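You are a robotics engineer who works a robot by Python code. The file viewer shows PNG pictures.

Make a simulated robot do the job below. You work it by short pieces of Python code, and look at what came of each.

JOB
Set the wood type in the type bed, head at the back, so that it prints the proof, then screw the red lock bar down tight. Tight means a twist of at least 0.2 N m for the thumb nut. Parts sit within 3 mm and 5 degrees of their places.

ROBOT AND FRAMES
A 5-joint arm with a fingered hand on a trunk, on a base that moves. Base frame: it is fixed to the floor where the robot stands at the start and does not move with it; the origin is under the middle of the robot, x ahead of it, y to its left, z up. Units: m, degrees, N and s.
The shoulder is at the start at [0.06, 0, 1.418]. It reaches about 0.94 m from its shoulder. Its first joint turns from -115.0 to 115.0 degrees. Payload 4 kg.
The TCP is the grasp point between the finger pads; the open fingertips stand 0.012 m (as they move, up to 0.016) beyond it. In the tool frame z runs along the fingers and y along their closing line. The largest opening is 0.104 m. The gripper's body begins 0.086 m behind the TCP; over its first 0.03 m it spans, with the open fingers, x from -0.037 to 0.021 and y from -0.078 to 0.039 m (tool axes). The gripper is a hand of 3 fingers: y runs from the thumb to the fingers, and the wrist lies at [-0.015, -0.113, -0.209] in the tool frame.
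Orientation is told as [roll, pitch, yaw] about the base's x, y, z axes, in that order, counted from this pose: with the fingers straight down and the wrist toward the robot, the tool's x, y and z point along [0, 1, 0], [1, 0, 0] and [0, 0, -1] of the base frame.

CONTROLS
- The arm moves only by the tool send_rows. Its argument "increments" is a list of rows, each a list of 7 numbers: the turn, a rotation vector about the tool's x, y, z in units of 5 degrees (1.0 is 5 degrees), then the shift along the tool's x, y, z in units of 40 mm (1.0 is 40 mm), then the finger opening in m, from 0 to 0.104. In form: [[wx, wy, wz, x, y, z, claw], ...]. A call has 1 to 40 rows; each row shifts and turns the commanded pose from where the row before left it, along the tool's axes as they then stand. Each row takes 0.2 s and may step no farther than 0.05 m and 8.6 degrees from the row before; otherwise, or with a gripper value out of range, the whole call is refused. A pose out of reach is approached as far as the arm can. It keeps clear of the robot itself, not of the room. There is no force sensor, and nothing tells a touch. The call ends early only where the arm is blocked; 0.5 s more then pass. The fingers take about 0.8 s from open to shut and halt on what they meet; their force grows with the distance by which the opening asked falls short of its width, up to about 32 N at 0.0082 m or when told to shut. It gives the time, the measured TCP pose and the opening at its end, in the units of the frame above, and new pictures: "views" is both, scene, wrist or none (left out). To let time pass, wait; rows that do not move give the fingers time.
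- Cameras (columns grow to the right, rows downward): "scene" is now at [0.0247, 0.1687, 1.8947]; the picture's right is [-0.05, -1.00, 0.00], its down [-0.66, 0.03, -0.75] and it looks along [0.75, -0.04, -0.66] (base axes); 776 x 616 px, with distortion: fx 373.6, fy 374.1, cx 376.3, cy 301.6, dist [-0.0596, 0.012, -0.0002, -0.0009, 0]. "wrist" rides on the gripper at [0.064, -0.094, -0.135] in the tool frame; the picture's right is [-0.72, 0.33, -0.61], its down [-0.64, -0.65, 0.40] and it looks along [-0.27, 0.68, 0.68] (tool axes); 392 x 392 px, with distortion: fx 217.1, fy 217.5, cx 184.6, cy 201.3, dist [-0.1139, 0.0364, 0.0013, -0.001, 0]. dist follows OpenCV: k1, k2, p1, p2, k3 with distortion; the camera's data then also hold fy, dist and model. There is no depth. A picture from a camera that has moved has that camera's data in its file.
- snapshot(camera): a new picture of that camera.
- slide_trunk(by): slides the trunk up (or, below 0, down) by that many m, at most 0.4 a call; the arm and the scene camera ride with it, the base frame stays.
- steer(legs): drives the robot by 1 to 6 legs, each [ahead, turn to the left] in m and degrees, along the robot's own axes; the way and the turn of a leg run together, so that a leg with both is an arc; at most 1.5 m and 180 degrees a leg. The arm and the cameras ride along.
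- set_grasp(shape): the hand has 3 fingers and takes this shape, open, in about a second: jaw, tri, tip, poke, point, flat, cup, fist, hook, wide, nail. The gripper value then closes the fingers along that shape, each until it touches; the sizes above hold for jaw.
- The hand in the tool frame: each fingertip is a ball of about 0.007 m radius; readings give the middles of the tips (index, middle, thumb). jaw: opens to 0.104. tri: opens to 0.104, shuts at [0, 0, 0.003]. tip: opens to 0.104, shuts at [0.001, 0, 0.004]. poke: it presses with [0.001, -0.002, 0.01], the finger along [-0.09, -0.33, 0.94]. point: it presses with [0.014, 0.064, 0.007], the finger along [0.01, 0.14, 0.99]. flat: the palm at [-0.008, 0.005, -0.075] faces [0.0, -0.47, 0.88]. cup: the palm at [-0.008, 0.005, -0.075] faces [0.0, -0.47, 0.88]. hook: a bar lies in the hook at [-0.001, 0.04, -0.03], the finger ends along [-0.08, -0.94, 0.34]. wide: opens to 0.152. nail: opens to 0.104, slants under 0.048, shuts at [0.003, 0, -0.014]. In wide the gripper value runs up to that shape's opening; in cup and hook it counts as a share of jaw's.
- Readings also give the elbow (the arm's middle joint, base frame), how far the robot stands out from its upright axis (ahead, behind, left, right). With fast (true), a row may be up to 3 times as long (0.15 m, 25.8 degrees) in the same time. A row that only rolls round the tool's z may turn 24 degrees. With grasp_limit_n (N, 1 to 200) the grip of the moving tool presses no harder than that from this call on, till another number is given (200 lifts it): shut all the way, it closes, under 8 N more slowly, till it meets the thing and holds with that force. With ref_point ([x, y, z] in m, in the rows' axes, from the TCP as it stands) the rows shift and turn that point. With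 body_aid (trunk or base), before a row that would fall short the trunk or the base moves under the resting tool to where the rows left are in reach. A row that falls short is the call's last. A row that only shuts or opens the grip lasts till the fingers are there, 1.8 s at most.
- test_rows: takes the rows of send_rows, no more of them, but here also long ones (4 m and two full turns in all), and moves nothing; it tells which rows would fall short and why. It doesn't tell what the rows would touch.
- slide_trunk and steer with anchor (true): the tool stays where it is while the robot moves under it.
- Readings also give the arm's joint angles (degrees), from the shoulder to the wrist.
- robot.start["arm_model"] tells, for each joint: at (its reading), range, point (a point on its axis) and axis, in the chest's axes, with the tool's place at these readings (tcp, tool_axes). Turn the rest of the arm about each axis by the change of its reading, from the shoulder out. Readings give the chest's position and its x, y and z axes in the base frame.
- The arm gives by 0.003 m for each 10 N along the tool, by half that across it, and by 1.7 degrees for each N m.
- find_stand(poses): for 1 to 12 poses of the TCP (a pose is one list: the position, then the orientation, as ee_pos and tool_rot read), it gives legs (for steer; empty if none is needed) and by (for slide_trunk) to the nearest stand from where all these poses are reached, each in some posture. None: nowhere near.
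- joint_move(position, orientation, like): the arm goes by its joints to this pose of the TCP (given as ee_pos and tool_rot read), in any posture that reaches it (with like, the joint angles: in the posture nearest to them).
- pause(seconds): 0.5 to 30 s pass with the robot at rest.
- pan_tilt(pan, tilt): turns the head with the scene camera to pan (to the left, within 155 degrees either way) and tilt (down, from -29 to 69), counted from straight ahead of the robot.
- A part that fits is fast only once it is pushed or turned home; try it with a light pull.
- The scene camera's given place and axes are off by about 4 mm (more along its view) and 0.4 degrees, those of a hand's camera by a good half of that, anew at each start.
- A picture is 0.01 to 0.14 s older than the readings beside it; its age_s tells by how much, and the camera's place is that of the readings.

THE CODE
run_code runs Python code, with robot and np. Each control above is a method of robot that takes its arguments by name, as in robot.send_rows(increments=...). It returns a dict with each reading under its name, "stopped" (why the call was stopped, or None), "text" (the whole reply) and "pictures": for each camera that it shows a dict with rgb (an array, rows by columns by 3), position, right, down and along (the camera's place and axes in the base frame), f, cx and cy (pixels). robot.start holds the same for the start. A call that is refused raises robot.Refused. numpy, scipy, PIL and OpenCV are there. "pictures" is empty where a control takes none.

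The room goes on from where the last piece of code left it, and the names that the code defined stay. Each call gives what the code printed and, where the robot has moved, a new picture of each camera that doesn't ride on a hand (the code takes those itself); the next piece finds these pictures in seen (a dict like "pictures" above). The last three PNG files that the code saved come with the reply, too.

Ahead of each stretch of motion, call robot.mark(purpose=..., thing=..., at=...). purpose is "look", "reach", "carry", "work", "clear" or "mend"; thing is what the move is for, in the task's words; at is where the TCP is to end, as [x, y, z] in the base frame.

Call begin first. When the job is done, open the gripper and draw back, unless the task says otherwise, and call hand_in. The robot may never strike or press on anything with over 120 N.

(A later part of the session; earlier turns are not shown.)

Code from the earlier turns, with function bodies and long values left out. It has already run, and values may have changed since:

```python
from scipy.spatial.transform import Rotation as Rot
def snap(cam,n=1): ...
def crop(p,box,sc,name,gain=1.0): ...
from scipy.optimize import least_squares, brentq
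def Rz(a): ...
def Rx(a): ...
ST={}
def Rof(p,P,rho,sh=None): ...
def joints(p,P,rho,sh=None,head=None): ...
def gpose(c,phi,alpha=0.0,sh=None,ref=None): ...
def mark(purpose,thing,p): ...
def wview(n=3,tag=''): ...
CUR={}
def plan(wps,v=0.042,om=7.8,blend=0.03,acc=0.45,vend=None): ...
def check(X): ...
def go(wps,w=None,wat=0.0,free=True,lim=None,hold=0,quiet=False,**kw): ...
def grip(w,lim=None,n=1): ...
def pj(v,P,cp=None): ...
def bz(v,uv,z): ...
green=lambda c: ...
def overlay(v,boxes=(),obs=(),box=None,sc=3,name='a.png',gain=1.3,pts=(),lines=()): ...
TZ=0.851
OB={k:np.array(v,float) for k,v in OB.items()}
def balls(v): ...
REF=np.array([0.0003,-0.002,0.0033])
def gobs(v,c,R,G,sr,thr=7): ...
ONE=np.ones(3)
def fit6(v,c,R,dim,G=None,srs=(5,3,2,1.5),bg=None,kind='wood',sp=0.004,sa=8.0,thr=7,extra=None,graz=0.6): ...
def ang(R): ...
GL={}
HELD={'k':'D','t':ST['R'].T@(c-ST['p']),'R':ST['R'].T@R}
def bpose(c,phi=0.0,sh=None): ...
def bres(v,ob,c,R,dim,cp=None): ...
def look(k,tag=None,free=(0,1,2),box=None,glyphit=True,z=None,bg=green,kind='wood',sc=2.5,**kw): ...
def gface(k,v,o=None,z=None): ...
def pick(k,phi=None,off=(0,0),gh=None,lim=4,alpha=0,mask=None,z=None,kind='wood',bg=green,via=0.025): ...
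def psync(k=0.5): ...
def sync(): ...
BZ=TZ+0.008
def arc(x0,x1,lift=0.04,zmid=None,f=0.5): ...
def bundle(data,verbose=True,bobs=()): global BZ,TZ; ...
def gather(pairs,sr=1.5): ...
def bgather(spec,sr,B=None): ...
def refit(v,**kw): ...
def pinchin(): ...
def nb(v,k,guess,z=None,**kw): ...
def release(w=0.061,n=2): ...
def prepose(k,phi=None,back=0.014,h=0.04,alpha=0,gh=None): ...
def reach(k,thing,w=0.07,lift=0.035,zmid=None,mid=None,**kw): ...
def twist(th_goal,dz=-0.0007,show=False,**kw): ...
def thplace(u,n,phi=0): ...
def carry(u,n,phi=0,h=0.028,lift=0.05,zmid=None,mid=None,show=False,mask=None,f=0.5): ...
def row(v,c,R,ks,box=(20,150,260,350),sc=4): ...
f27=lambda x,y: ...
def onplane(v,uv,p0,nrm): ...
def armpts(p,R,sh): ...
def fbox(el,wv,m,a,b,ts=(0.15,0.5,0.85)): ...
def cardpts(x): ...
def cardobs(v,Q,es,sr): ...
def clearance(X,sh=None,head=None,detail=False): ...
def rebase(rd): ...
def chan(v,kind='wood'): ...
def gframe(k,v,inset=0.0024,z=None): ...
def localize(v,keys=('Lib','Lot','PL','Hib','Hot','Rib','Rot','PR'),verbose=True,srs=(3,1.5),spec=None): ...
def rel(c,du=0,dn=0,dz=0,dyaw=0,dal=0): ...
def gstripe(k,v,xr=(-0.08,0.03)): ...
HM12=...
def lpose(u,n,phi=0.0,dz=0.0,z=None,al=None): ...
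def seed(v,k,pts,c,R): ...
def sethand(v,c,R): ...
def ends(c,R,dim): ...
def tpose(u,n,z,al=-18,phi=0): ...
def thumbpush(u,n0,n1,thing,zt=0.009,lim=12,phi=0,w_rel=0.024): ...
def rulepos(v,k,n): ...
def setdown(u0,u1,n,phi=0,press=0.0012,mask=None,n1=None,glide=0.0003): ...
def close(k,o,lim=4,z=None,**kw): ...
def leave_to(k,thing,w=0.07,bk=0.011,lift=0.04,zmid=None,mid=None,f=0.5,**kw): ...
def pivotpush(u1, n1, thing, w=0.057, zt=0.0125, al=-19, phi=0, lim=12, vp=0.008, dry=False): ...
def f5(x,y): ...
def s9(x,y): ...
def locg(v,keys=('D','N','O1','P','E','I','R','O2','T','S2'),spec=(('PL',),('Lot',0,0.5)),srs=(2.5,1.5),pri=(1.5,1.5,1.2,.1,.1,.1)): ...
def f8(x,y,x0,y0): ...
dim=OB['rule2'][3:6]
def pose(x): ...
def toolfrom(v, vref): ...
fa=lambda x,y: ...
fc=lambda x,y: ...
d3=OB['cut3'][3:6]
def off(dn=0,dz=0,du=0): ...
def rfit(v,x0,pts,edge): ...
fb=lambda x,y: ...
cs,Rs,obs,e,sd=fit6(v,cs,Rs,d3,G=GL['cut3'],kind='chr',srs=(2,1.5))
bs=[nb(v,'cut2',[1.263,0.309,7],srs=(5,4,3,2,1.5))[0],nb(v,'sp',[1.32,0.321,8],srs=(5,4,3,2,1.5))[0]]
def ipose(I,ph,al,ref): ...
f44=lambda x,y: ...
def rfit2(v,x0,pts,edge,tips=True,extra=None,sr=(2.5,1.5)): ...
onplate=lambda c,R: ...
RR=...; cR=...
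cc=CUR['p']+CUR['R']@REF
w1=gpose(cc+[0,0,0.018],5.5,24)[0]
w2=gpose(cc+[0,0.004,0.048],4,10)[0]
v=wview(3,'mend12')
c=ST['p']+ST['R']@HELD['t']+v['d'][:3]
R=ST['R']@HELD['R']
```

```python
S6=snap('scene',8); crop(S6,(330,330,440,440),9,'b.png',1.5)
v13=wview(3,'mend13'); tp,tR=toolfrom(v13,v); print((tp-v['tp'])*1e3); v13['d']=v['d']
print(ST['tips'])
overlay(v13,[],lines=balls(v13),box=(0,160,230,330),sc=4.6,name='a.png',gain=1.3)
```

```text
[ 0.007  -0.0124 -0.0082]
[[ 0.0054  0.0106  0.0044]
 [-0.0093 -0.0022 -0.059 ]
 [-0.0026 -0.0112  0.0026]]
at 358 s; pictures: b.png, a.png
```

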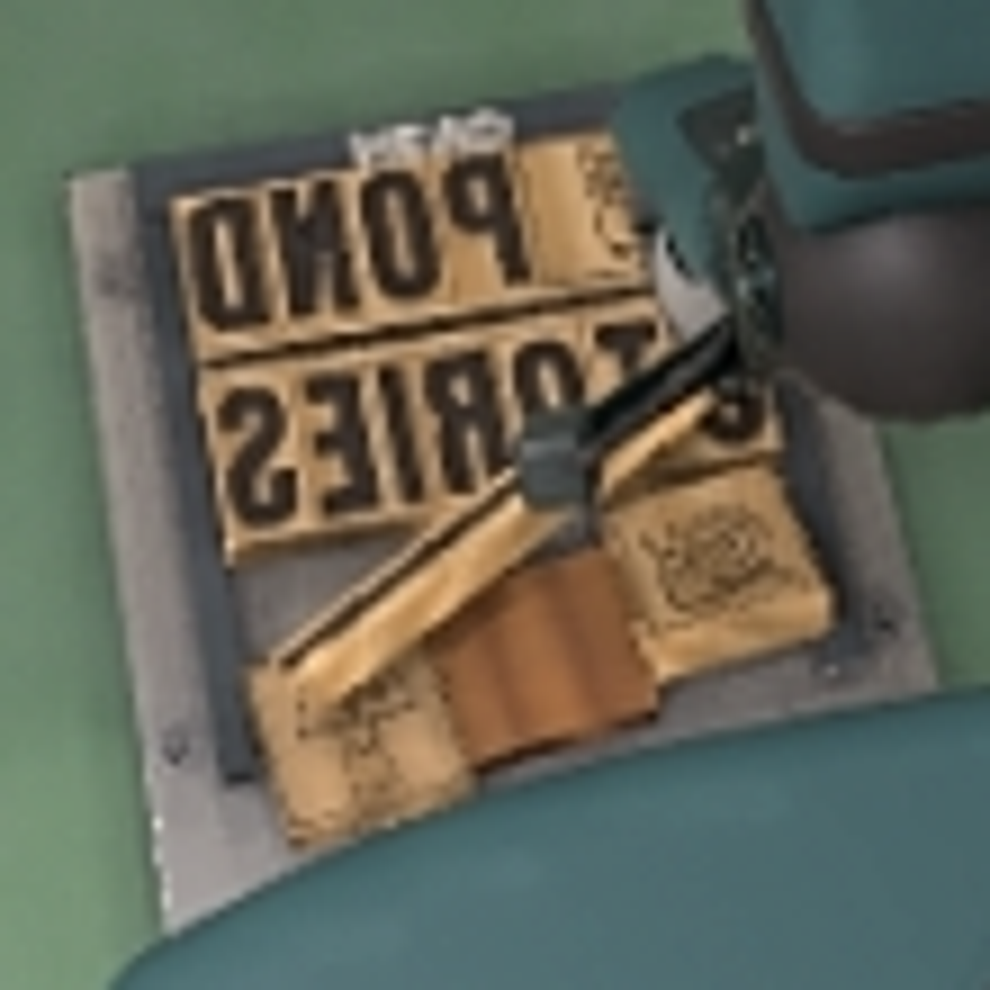

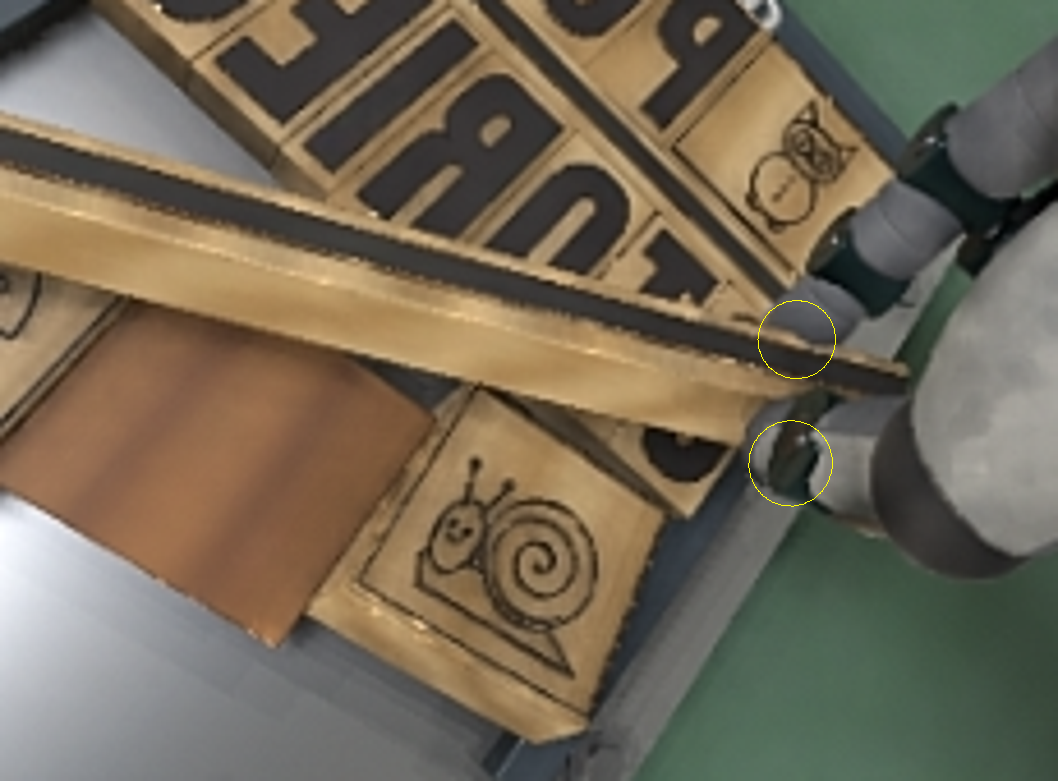

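```python
locg(S6,keys=('D','N','O1','P','E','I','S2'),spec=(('PL',),('Lot',0,0.9),('PR',0.5,1)),pri=(4,4,3,.3,.3,.3),srs=(2.5,2,1.5))
f46=lambda x,y:(x/4.6-0.5,160+y/4.6-0.5); s9=lambda x,y:np.array([330+x/9-0.5,330+y/9-0.5])
def ex(c,R):
    return np.r_[(pj(S6,c+R@(dim*[-.5,-.5,0]))[0]-s9(325,708))*2,(pj(S6,c+R@(dim*[-.5,.5,1]))[0]-s9(274,660))*2,((R.T@(v['tp']+v['tR']@(v['tips'][0]+v['tips'][2])/2+v['d'][:3]-c))*1e3-[67,0,13.4])[[0,2]]/2]
def rfit3(v,x0,edge,extra):
    x=np.array(x0,float); T=[v['tp']+v['tR']@v['tips'][i]+v['d'][:3] for i in (0,2)]
    for s_ in (None,2.5,1.5):
        og=gobs(v,*pose(x),GL['rule2'],s_) if s_ else np.zeros((0,8))
        def fr(x):
            c,R=pose(x); r=[]
            for (sy,h),p in edge:
                P=pj(v,c+np.c_[np.linspace(-.09,.09,400),np.full(400,sy*dim[1]/2),np.full(400,h*dim[2])]@R.T); i=min(np.argmin(np.linalg.norm(P-p,axis=1)),398); t=P[i+1]-P[i]; t/=np.linalg.norm(t); r.append(t[0]*(p-P[i])[1]-t[1]*(p-P[i])[0])
            r.append((R.T@((T[0]+T[1])/2-c))[1]*1e3); r+=list(extra(c,R))
            return np.r_[r,bres(v,og,c,R,ONE)*0.25]
        so=least_squares(fr,x,loss='soft_l1',f_scale=0.6); x=so.x
    print(x.round(1),len(og),so.fun[:len(edge)+7].round(1)); c,R=pose(x)
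    for sx in(-1,0,0.8): print(sx,[(c+R@(dim*[sx*.5,sy*.5,sz])).round(4).tolist() for sy,sz in((-1,0),(1,0),(-1,1),(1,1))])
    print('tips local',[(R.T@(t-c)*1e3).round(1) for t in T]); return x,c,R
x,cR,RR=rfit3(v,[0,5,38,24,-15,-15],[((-1,0),f46(40,270)),((-1,0),f46(470,382)),((-1,0),f46(735,443)),((-1,1),f46(30,192)),((-1,1),f46(420,300)),((-1,1),f46(600,352)),((1,1),f46(10,113)),((1,1),f46(330,207)),((1,1),f46(690,303))],ex)
overlay(v,[(cR,RR,dim)],box=(0,160,230,330),sc=4.6,name='a.png',gain=1.3); overlay(S6,[(cR,RR,dim)],box=(330,330,440,440),sc=9,name='b.png')
print(ST['p']+v['d'][:3])
```

```text
view shift [ 1.4   3.71 -6.45 -0.27 -0.03 -0.11]
[  7.    8.5  39.   24.9 -18.4 -15.1] 117 [ 0.2  0.3 -0.3 -0.8 -0.2  0.8 -0.6  0.3 -0.4  0.1 -0.6  0.2 -0.1 -2.2 -0.3  0. ]
-1 [[1.2532, 0.3113, 0.9005], [1.2491, 0.3224, 0.8968], [1.2458, 0.315, 0.9194], [1.2418, 0.3262, 0.9156]]
0 [[1.328, 0.346, 0.9229], [1.324, 0.3571, 0.9191], [1.3207, 0.3497, 0.9417], [1.3167, 0.3608, 0.9379]]
0.8 [[1.388, 0.3737, 0.9407], [1.3839, 0.3848, 0.9369], [1.3806, 0.3775, 0.9596], [1.3766, 0.3886, 0.9558]]
tips local [array([65.6, 11.7, 14.3]), array([ 67.2, -11.5,  12.7])]
[1.3806 0.3821 0.9541]
at 358 s; pictures: a.png, b.png
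```

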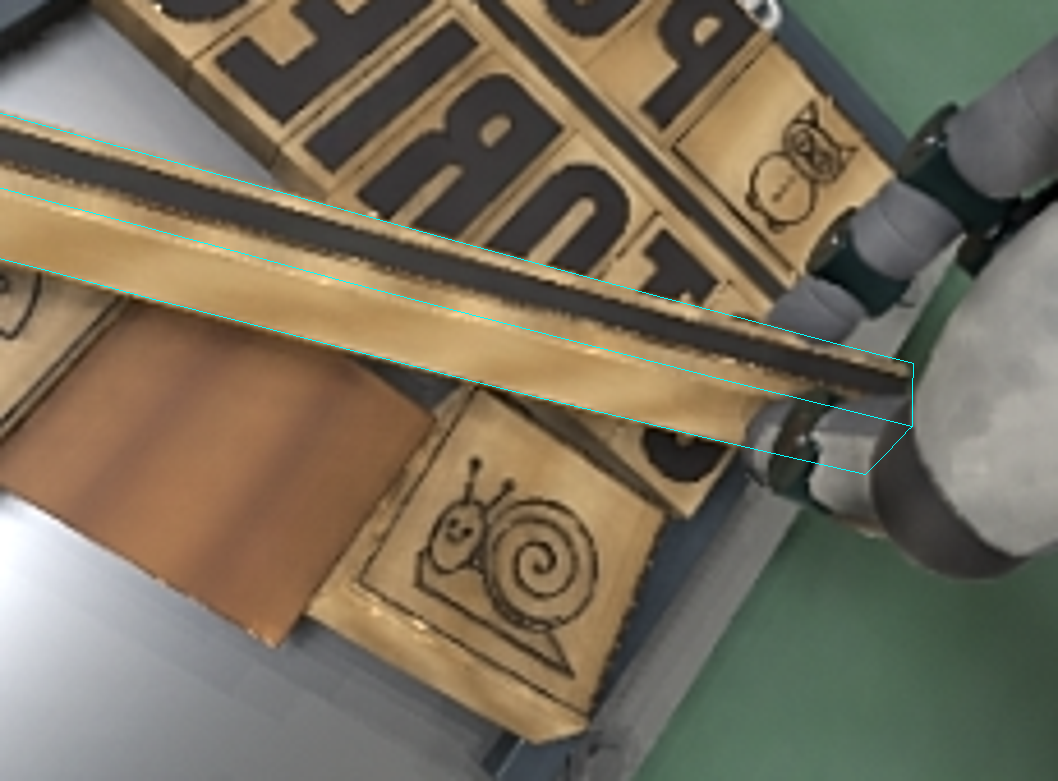

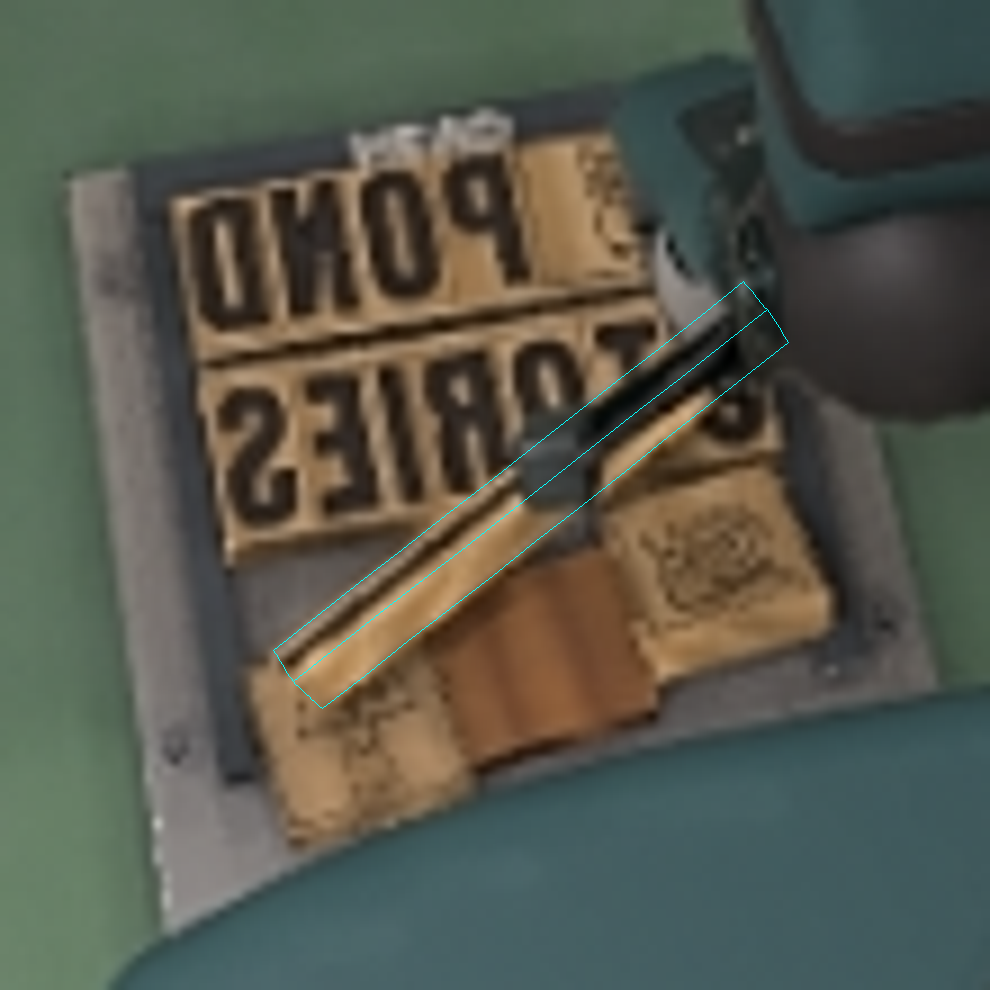

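```python
sethand(v,cR-v['d'][:3],RR)
xb,t=bpose([1.319,0.550,TZ+0.045],2); print(xb,t,clearance(xb))
m=CUR['X']*0.55+xb*0.45; m[2]=0.962
X,idx=plan([m,xb],v=0.025,om=5,blend=0.05)
for x in X:
    R_=Rof(x[:3],x[3],x[4]); c=x[:3]+R_@HELD['t']; R=R_@HELD['R']; print((c+R@[-.0855,0,0]).round(3),(c+R@[.0855,0,0]).round(3))
go([m,xb],v=0.025,om=5,blend=0.05,free=False)
v=wview(3,'mend14'); v['mask']=HM12; print(ST['tips'])
c=ST['p']+ST['R']@HELD['t']; R=ST['R']@HELD['R']
overlay(v,[(c,R,dim)],sc=2.7,name='a.png',gain=1.3)
```

```text
[ 1.385   0.5517  0.9226 -5.6377 16.0779] [ 1.8271 -0.0849 -7.5105] {'table': 0.068, 'wall': 0.212, 'card': 0.204, 'rwall': 0.495}
[1.25  0.32  0.901] [1.401 0.386 0.946]
[1.248 0.34  0.903] [1.402 0.401 0.947]
[1.245 0.372 0.906] [1.402 0.423 0.948]
[1.242 0.404 0.907] [1.403 0.447 0.947]
[1.24  0.435 0.905] [1.403 0.469 0.943]
[1.238 0.466 0.901] [1.403 0.492 0.935]
[1.236 0.495 0.896] [1.403 0.513 0.926]
[1.235 0.523 0.89 ] [1.404 0.534 0.917]
[1.234 0.541 0.887] [1.404 0.548 0.911]
[1.234 0.547 0.886] [1.404 0.553 0.909]
t 360.0 rows 10 err mm [ 2.3  2.2 -3.4] deg [-0.3 -0.2 -0.1] w 0.0084  
[[ 0.0009  0.0092  0.0041]
 [-0.0093 -0.0022 -0.059 ]
 [ 0.0047 -0.0115  0.0035]]
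at 360 s; pictures: scene, a.png
```

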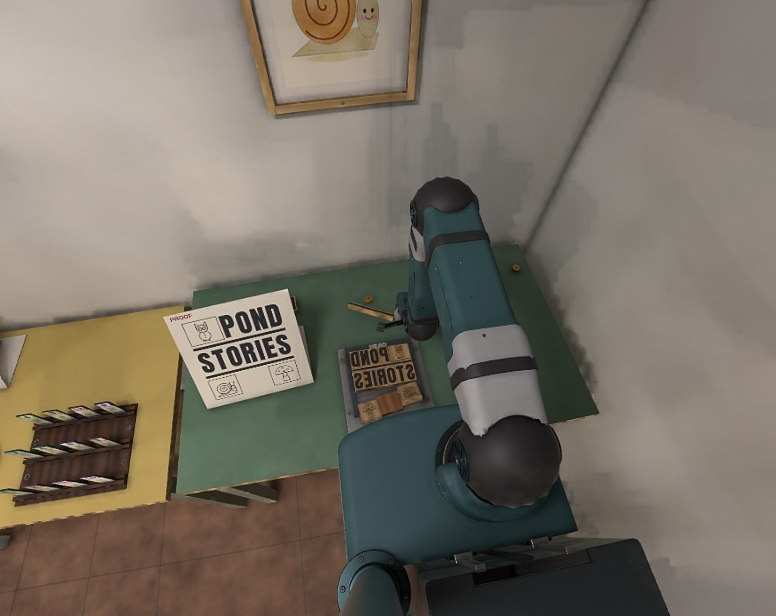

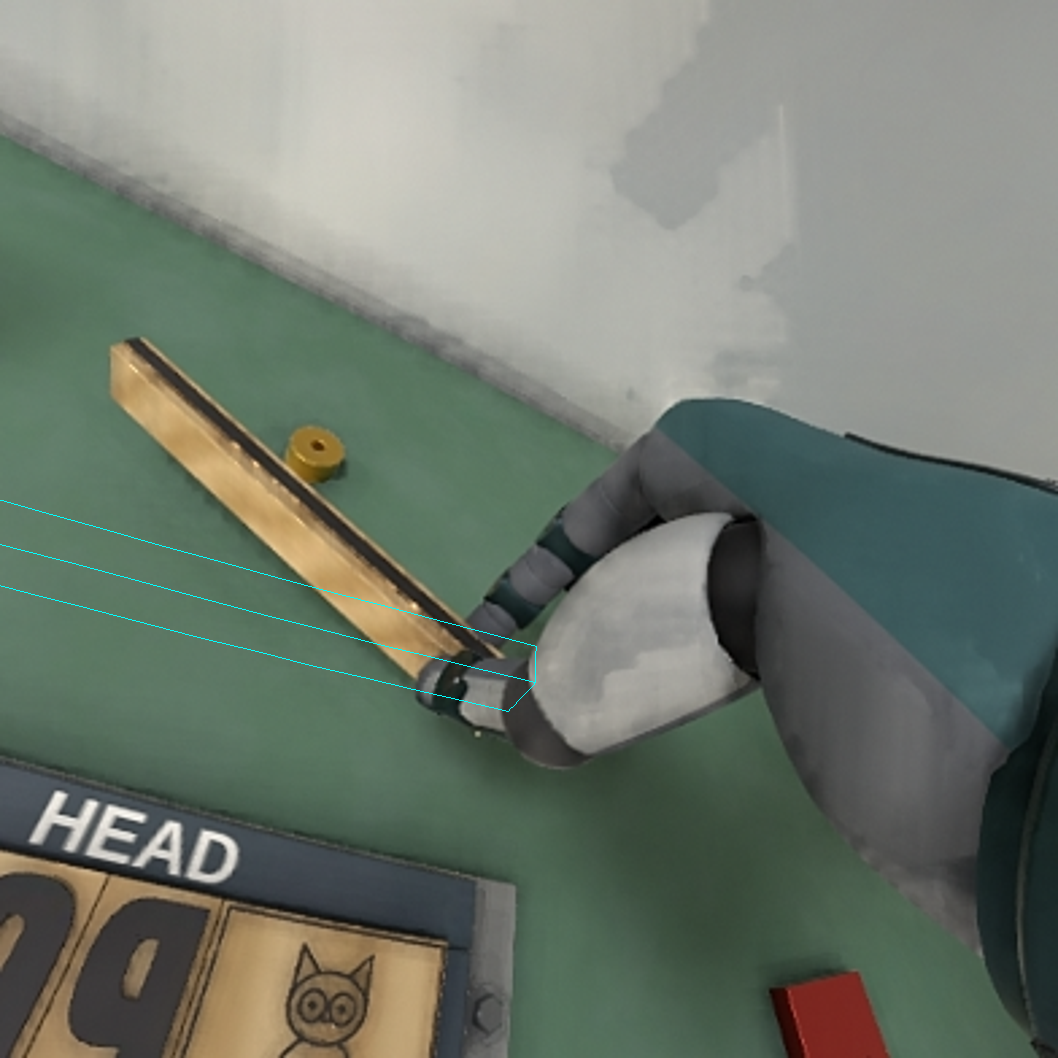

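```python
def rseed(v,pts,c0,R0,loc=(0.067,0,0.0134),edge=()):
    L=np.array([p[0] for p in pts])*dim*[.5,.5,1]; uv=np.array([p[1] for p in pts]); m=v['tp']+v['tR']@(v['tips'][0]+v['tips'][2])/2+(v['d'][:3] if v.get('d') is not None else 0)
    def ps(x): R=Rot.from_rotvec(np.radians(x[3:])).as_matrix()@R0; return m-R@(np.array(loc)+x[:3]/1e3),R
    def fr(x):
        c,R=ps(x); r=list((pj(v,c+L@R.T)-uv).ravel())
        for (sy,h),p in edge:
            P=pj(v,c+np.c_[np.linspace(-.09,.09,400),np.full(400,sy*dim[1]/2),np.full(400,h*dim[2])]@R.T); i=min(np.argmin(np.linalg.norm(P-p,axis=1)),398); t=P[i+1]-P[i]; t/=np.linalg.norm(t); r.append(t[0]*(p-P[i])[1]-t[1]*(p-P[i])[0])
        return np.r_[r,x[:3]/np.array([3,0.7,2])]
    so=least_squares(fr,np.zeros(6)); print(so.x.round(1),so.fun.round(1)); return ps(so.x)
c,R=rseed(v,[((-1,-1,0),f27(111,396)),((-1,-1,1),f27(110,348)),((-1,1,1),f27(143,337))],c,Rz(-28),edge=[((-1,0),f27(415,680)),((-1,1),f27(412,604)),((1,1),f27(465,620))])
print(c,ang(R))
c,R,obs,e,sd=fit6(v,c,R,dim,G=GL['rule2'],kind='rg',bg=green,srs=(2,1.5),sp=[0.003,0.0007,0.002]); print(c,ang(R),e,sd); ends(c,R,dim); sethand(v,c,R); print(pinchin()*1e3)
overlay(v,[(c,R,dim)],obs,box=(20,110,220,290),sc=5,name='a.png',gain=1.3)
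for ph in (-35,-30,-25,-20,-15): print(ph,bpose([c[0],c[1],TZ],ph))
```

```text
[ 0.8 -0.1 -0.9 -6.8 -3.3 -1.7] [-1.2  0.1  0.4 -1.1  0.9  1.   1.1 -2.3  0.9  0.3 -0.1 -0.5]
[1.3258 0.5856 0.8962] [-29.9734  -4.3807  -6.2146]
[1.3254 0.5846 0.8967] [-30.9459  -5.2932  -6.3644] 0.12364176223246855 [1.0338 0.4007 0.443  0.3772 0.4879 0.4542]
ends bottom [1.2521 0.6276 0.8872] [1.3987 0.5417 0.9061] rails 1.2323 1.4054 plate 0.861
[70.271   1.7349 11.7415]
-35 (array([  1.3859,   0.5465,   0.8652, -14.0385,  21.9175]), array([-34.9233,  -0.141 ,   1.9123]))
-30 (array([  1.3874,   0.5525,   0.8725, -11.3261,  14.9471]), array([-30.1266,   0.226 ,  -4.0407]))
-25 (array([ 1.3879,  0.5587,  0.8789, -9.147 ,  8.3831]), array([-25.243 ,   0.385 ,  -9.3251]))
-20 (array([ 1.3876,  0.5649,  0.8844, -7.4125,  2.141 ]), array([-20.3243,   0.4042, -14.0859]))
-15 (array([ 1.3865,  0.5711,  0.8893, -6.0464, -3.8464]), array([-15.3972,   0.3228, -18.4423]))
at 360 s; pictures: a.png
```

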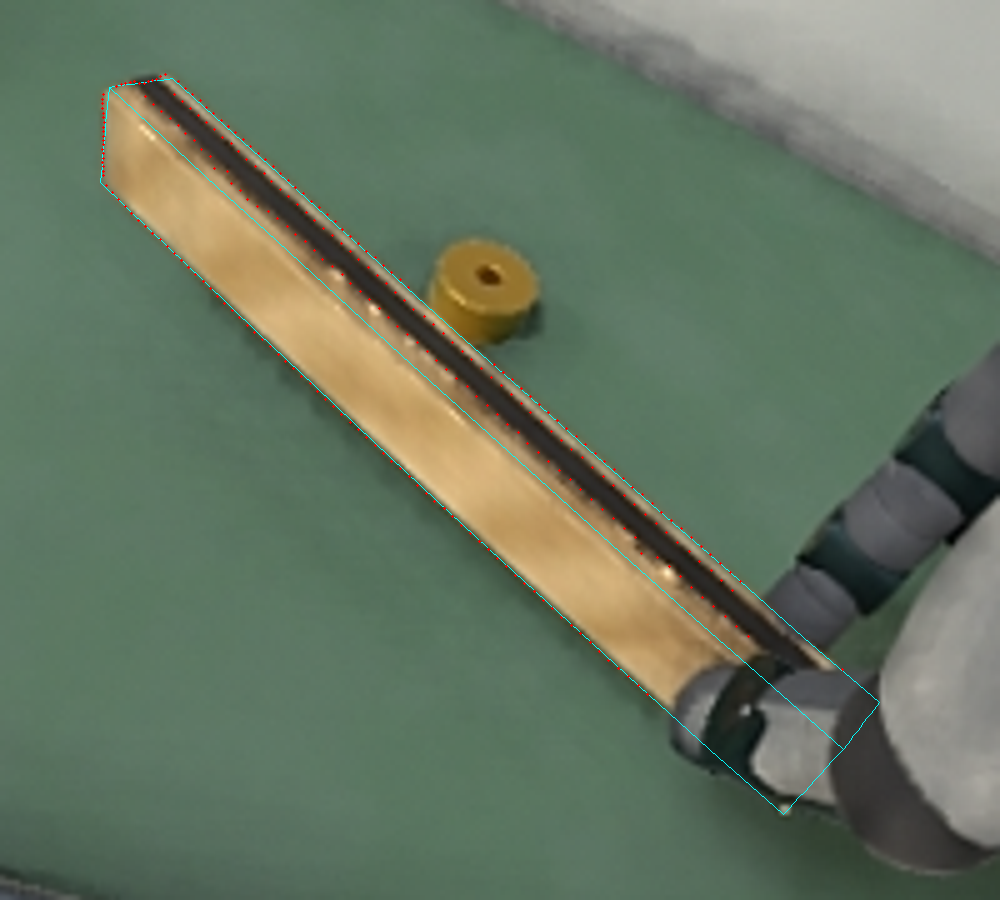

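```python
x1,t=bpose([1.322,0.585,TZ+0.021],-20); x1[:2]=[1.386,0.562]; print(x1,t)
x2=x1.copy(); x2[2]=0.8705
go([x1],v=0.012,om=5,free=False)
go([x2],v=0.008,free=False,lim=6)
v=wview(3,'mend15'); v['mask']=HM12; print(ST['tips'],ST['p'])
c=ST['p']+ST['R']@HELD['t']; R=ST['R']@HELD['R']
overlay(v,[],sc=2.7,name='a.png',gain=1.3)
```

```text
[ 1.386   0.562   0.905  -7.5324  2.6134] [-20.3186   0.4067 -13.7339]
t 361.6 rows 6 err mm [ 1.5  2.4 -1.6] deg [ 0.   0.2 -0.2] w 0.0083  
t 363.4 rows 7 err mm [ 0.8  1.5 -0.2] deg [ 0.1  0.1 -0.2] w 0.0099  
[[ 0.0009  0.0108  0.0034]
 [-0.0093 -0.0022 -0.059 ]
 [ 0.0014 -0.013   0.0032]] [1.3868 0.5635 0.8703]
at 363 s; pictures: scene, a.png
```

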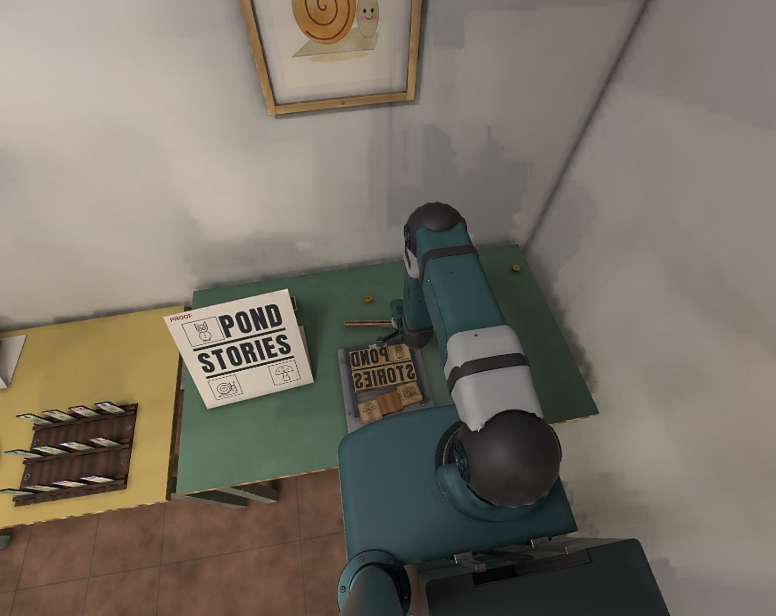

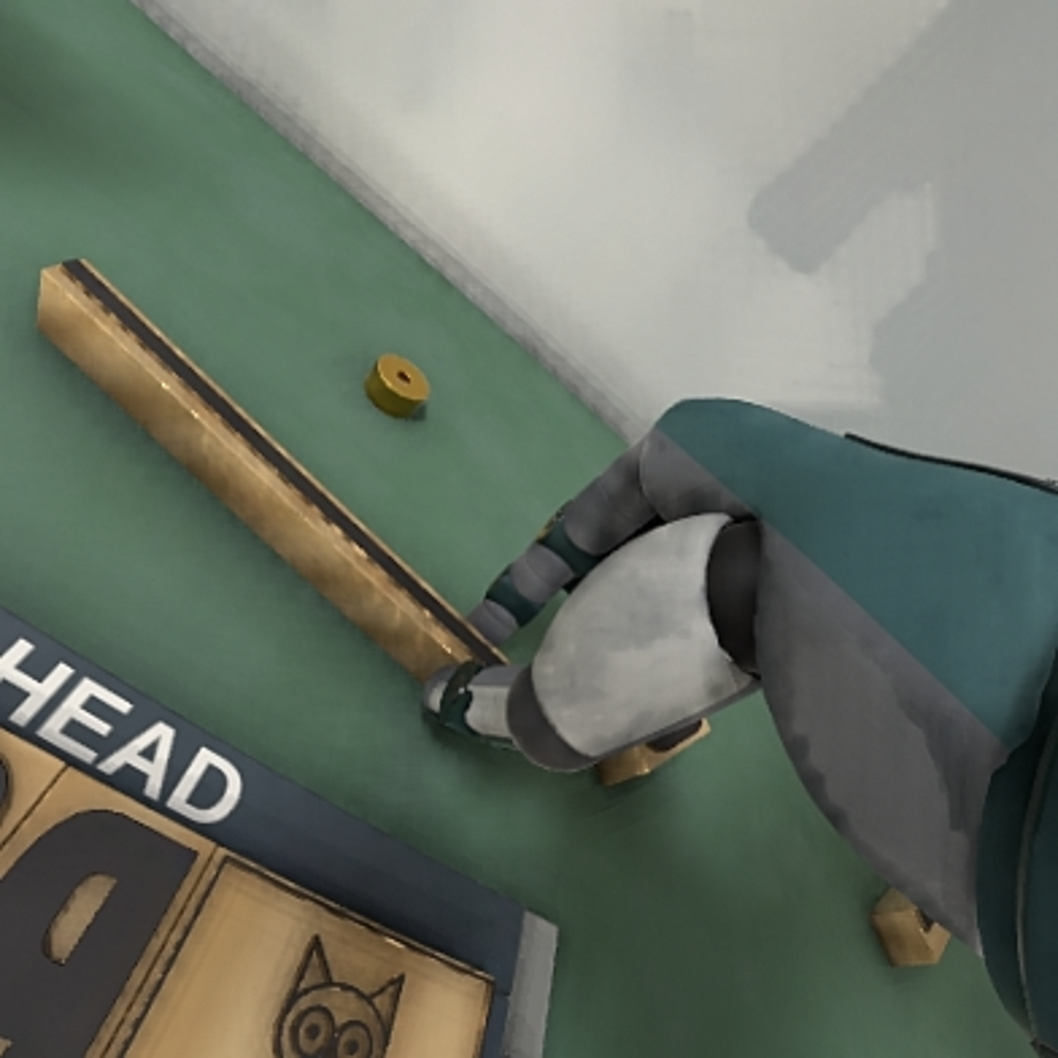

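```python
c,R=rseed(v,[((-1,-1,0),f27(39,323)),((-1,-1,1),f27(41,270)),((-1,1,1),f27(84,259))],c,Rz(-8),loc=(0.069,0,0.012),edge=[((-1,0),f27(420,680)),((-1,1),f27(355,548)),((1,1),f27(470,620))])
c,R,obs,e,sd=fit6(v,c,R,dim,G=GL['rule2'],kind='rg',bg=green,srs=(2,1.5),sp=[0.003,0.0007,0.002]); print(c,ang(R),e,sd); ends(c,R,dim); sethand(v,c,R); print(pinchin()*1e3,TZ)
overlay(v,[(c,R,dim)],obs,box=(0,80,220,290),sc=4.5,name='a.png',gain=1.3)
```

```text
[ 2.2  0.  -0.1  1.6 -2.  -2.4] [-1.   0.9  0.9 -1.2  0.6  0.1  1.  -2.3  0.9  0.7  0.  -0. ]
[1.3164 0.5756 0.8519] [-9.96   -0.3011 -0.4462] 0.10009488014543046 [0.6302 0.3563 0.4157 0.3445 0.4261 0.3835]
ends bottom [1.2322 0.5904 0.8513] [1.4006 0.5608 0.8526] rails 1.2323 1.4054 plate 0.861
[71.2515 -1.371  14.2856] 0.8523719017641853
at 363 s; pictures: a.png
```

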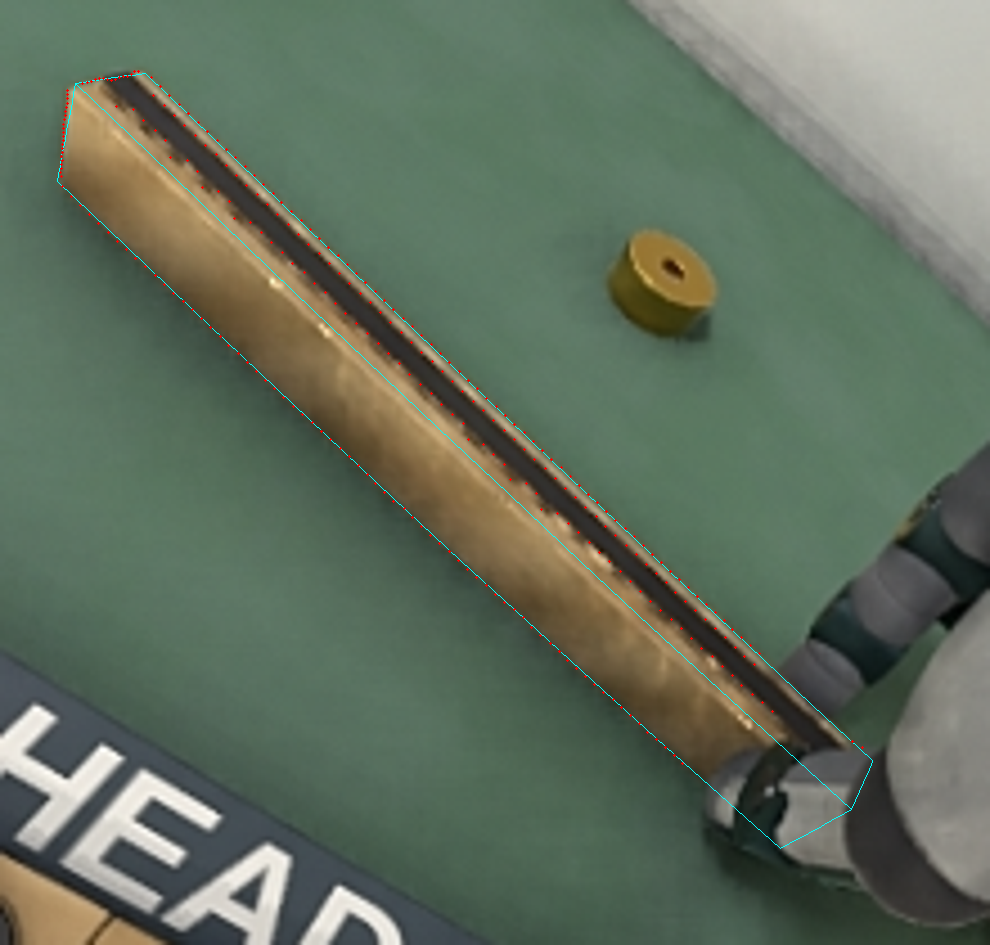

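```python
OB['rule2'][:3]=[c[0],c[1],ang(R)[0]]
release(0.03)
TI=np.array([0.0005,0.0222,0.0042])
h1=gpose([1.376,0.356,0.912],0,25,ref=TI)[0]
mark('mend','snail cut',gpose([1.376,0.335,0.886],0,25,ref=TI)[0])
wps=arc(CUR['X'],h1,0.04,0.935)
X,idx=plan(wps,v=[0.02,0.035,0.03],blend=[0.012,0.08]); print(clearance(X[1:]),check(X)[1].any())
for x in X: R_=Rof(x[:3],x[3],x[4]); print((x[:3]+R_@TI).round(3),(x[:3]+R_@[0,-0.023,0.003]).round(3))
go(wps,v=[0.02,0.035,0.03],blend=[0.012,0.08],lim=12,free=False)
v=wview(3,'mend16')
locg(v,spec=(('PL',),('Lot',0,0.9),('PF',),('PR',0.5,1)),pri=(1.5,1.5,1.2,.1,.1,.1),srs=(3,2.5,1.5))
print([ST['p']+ST['R']@ST['tips'][i]+v['d'][:3] for i in (0,2)])
cs,Rs,obs,e,sd=fit6(v,cs,Rs,d3,G=GL['cut3'],kind='chr',srs=(3,2,1.5)); print(cs,ang(Rs),e,sd)
print([(cs+Rs@(d3*[0,sy*.5,sz])).round(4).tolist() for sy,sz in((-1,0),(1,0),(-1,1),(1,1))])
overlay(v,[(cs,Rs,d3)]+bs,sc=2.7,name='a.png',gain=1.3)
```

```text
released 0.0298
{'table': 0.041, 'wall': 0.2, 'card': 0.196, 'rwall': 0.499} False
[1.387 0.585 0.877] [1.385 0.54  0.872]
[1.387 0.585 0.896] [1.385 0.54  0.891]
[1.386 0.575 0.911] [1.384 0.53  0.907]
[1.385 0.546 0.915] [1.383 0.501 0.915]
[1.383 0.512 0.921] [1.382 0.467 0.924]
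[1.382 0.478 0.923] [1.381 0.433 0.93 ]
[1.38  0.448 0.923] [1.38  0.404 0.933]
[1.379 0.418 0.92 ] [1.379 0.374 0.934]
[1.377 0.387 0.916] [1.378 0.345 0.933]
[1.376 0.364 0.913] [1.377 0.323 0.932]
[1.376 0.356 0.912] [1.377 0.316 0.932]
t 367.8 rows 11 err mm [-1.8  1.6 -0.8] deg [-0.1  0.2  0. ] w 0.0298  
view shift [-0.54  0.73 -1.21 -0.08 -0.03  0.24]
[array([1.3739, 0.359 , 0.9096]), array([1.3751, 0.3185, 0.9302])]
[1.3772 0.3362 0.8646] [  6.6468 -19.2209   0.5001] 0.25191976371717556 [0.1357 0.1831 0.3499 0.3403 0.3259 0.2195]
[[1.38, 0.3122, 0.873], [1.3744, 0.3602, 0.8561], [1.3794, 0.3188, 0.8921], [1.3738, 0.3669, 0.8752]]
at 368 s; pictures: scene, a.png
```

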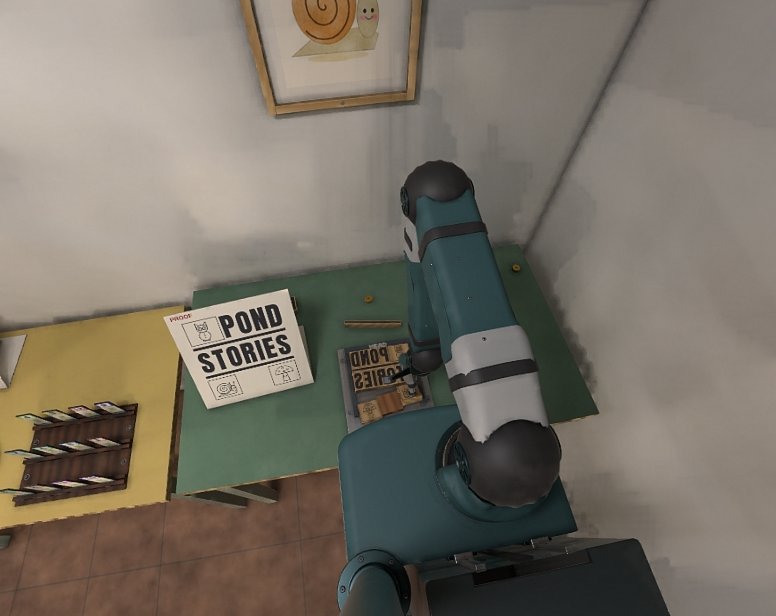

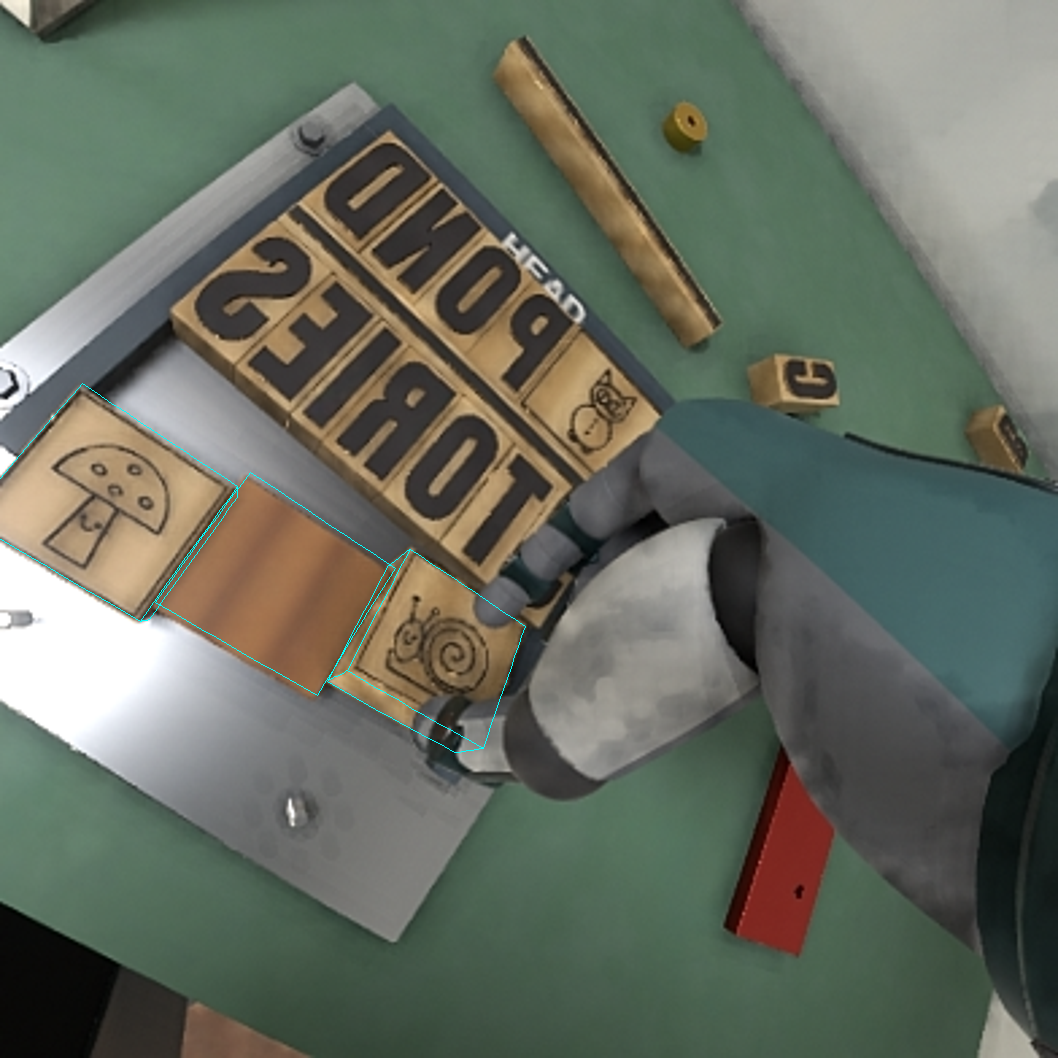

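```python
ti=ST['tips'][0].copy()
go([ipose([1.378,0.3555,0.897],0,25,ti),ipose([1.378,0.354,0.8885],0,25,ti),ipose([1.377,0.329,0.8855],0,25,ti)],v=[0.008,0.004,0.005],blend=0.002,free=False)
v=wview(3,'mend17')
locg(v,spec=(('PL',),('Lot',0,0.9),('PF',),('PR',0.5,1)),pri=(1.5,1.5,1.2,.1,.1,.1),srs=(3,2.5,1.5))
print([ST['p']+ST['R']@ST['tips'][i]+v['d'][:3] for i in (0,2)],ST['tips'][0])
overlay(v,[(cs,Rs,d3)]+bs,box=(0,100,260,340),sc=4,name='a.png',gain=1.3)
S6=snap('scene',8); crop(S6,(330,330,440,440),9,'b.png',1.5)
```

```text
t 370.5 rows 12 err mm [-1.3  3.3  0.2] deg [ 0.4 -0.1  0.1] w 0.0312  
view shift [ 0.29  3.42  0.11 -0.09  0.06  0.08]
[array([1.3788, 0.3316, 0.8895]), array([1.3794, 0.2928, 0.9082])] [-0.0003  0.0206  0.0036]
at 371 s; pictures: scene, a.png, b.png
```

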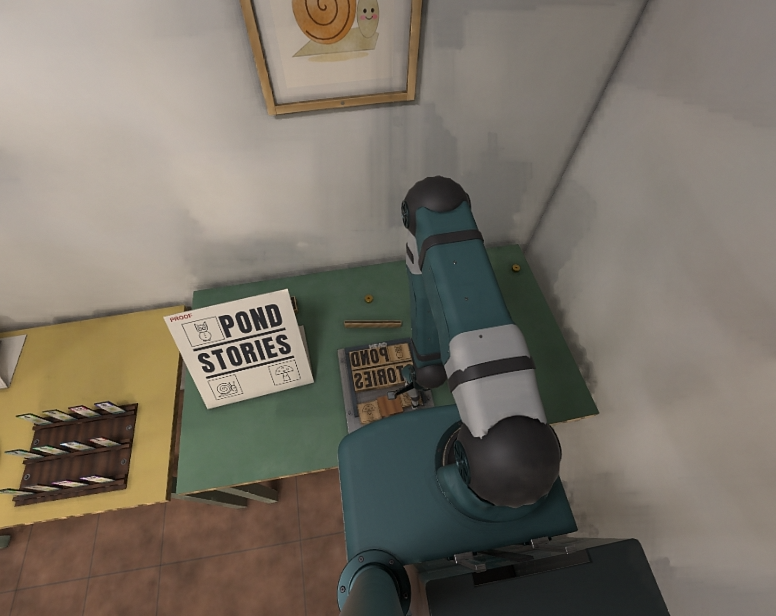

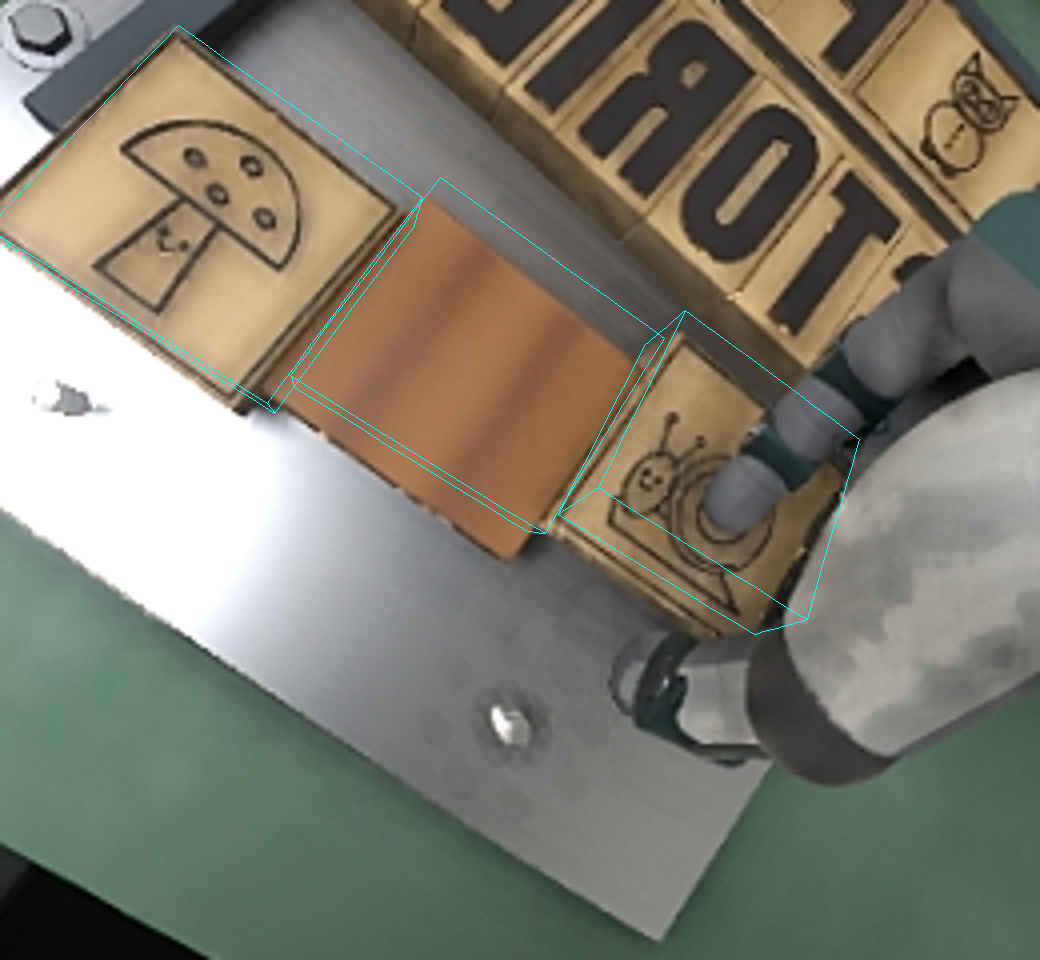

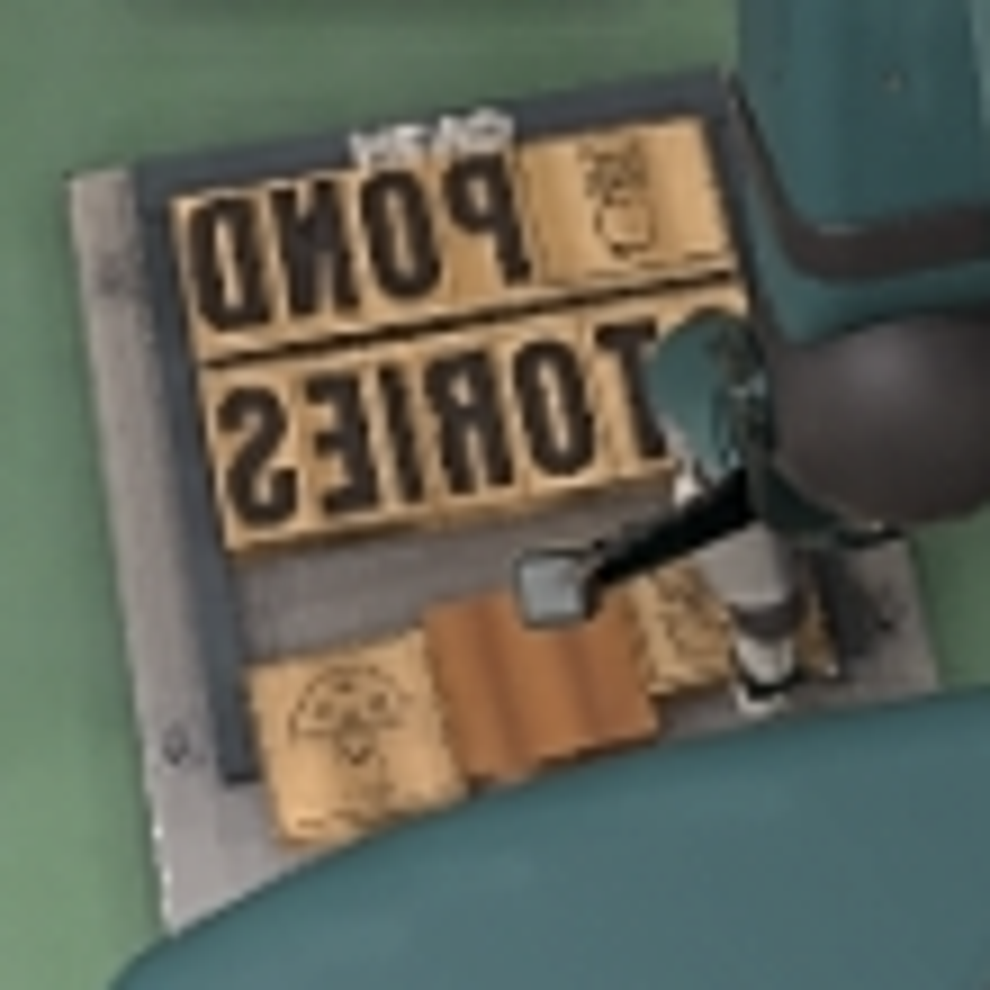

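```python
bs=[nb(v,'cut2',[1.261,0.310,2],srs=(5,4,3,2,1.5))[0],nb(v,'sp',[1.319,0.318,2],srs=(5,4,3,2,1.5))[0]]
f4=lambda x,y:(x/4-0.5,100+y/4-0.5)
for p in [(680,330),(555,522),(715,640)]: print(bz(v,[f4(*p)],BZ+0.0215)[0])
b3,o3_=nb(v,'cut3',[1.377,0.328,1],srs=(4,3,2,1.5))
overlay(v,bs+[b3],box=(0,100,260,340),sc=4,name='a.png',gain=1.3)
```

```text
cut2 [1.2622 0.3094 0.8608] [ 2.3 -0.3 -0.7] rms 0.24 [153, 111]
  sp [1.3185 0.3189 0.8586] [2.8 0.7 0.1] rms 0.34 [181, 0]
[1.3467 0.3563 0.8825]
[1.3509 0.3062 0.8825]
[1.3955 0.3073 0.8825]
  cut3 [1.3758 0.3329 0.8588] [2.8 1.  0.7] rms 0.49 [142, 94]
at 371 s; pictures: a.png
```

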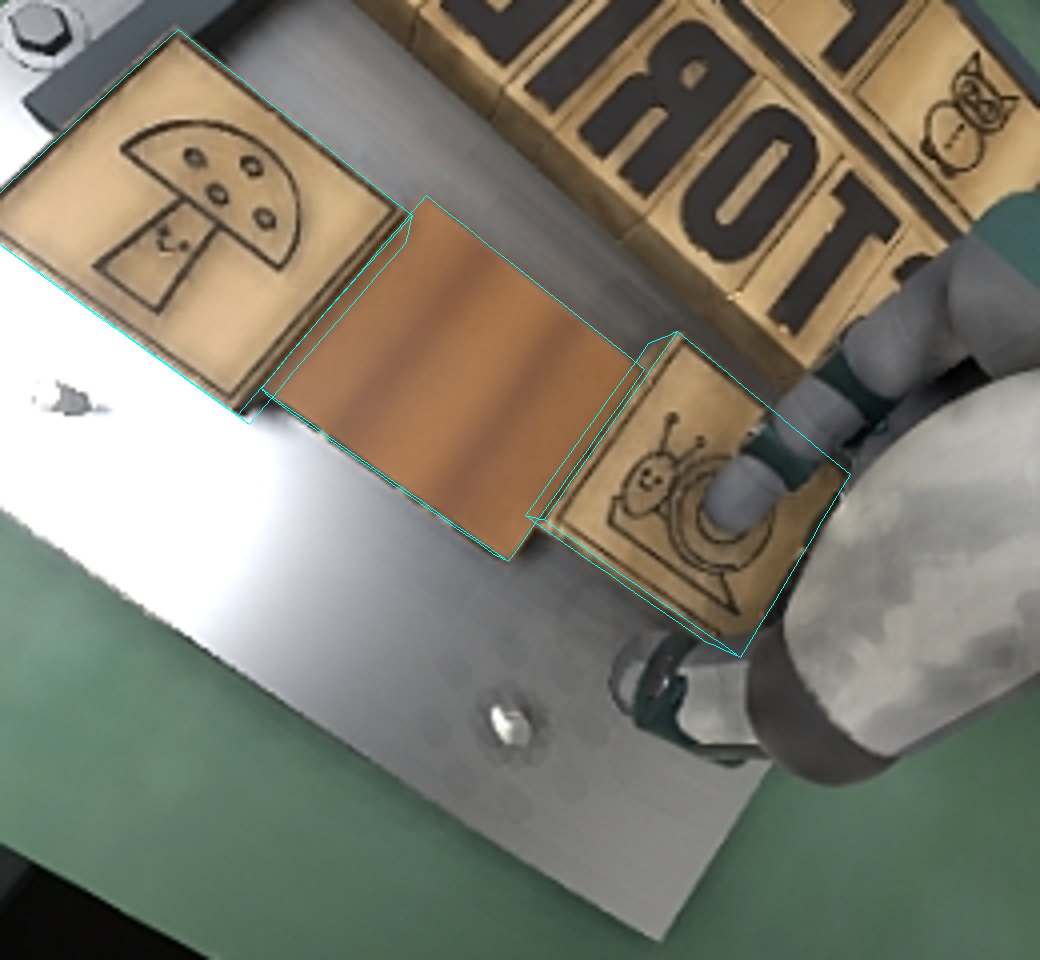

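```python
go([off(-0.002,-0.002),off(-0.014,-0.002)],v=0.003,blend=0.001,free=False)
v=wview(3,'mend18')
locg(v,spec=(('PL',),('Lot',0,0.9),('PF',),('PR',0.5,1)),pri=(1.5,1.5,1.2,.1,.1,.1),srs=(3,2.5,1.5))
print([ST['p']+ST['R']@ST['tips'][i]+v['d'][:3] for i in (0,2)],ST['tips'][0])
overlay(v,bs+[b3],box=(0,80,260,340),sc=4,name='a.png',gain=1.3)
```

```text
t 372.6 rows 8 err mm [0.1 5.3 3.1] deg [ 0.6  0.  -0. ] w 0.0285  
view shift [-0.44  2.52 -0.92 -0.08  0.03  0.09]
[array([1.3791, 0.3183, 0.8895]), array([1.3801, 0.2799, 0.908 ])] [0.0001 0.0202 0.0037]
at 373 s; pictures: scene, a.png
```

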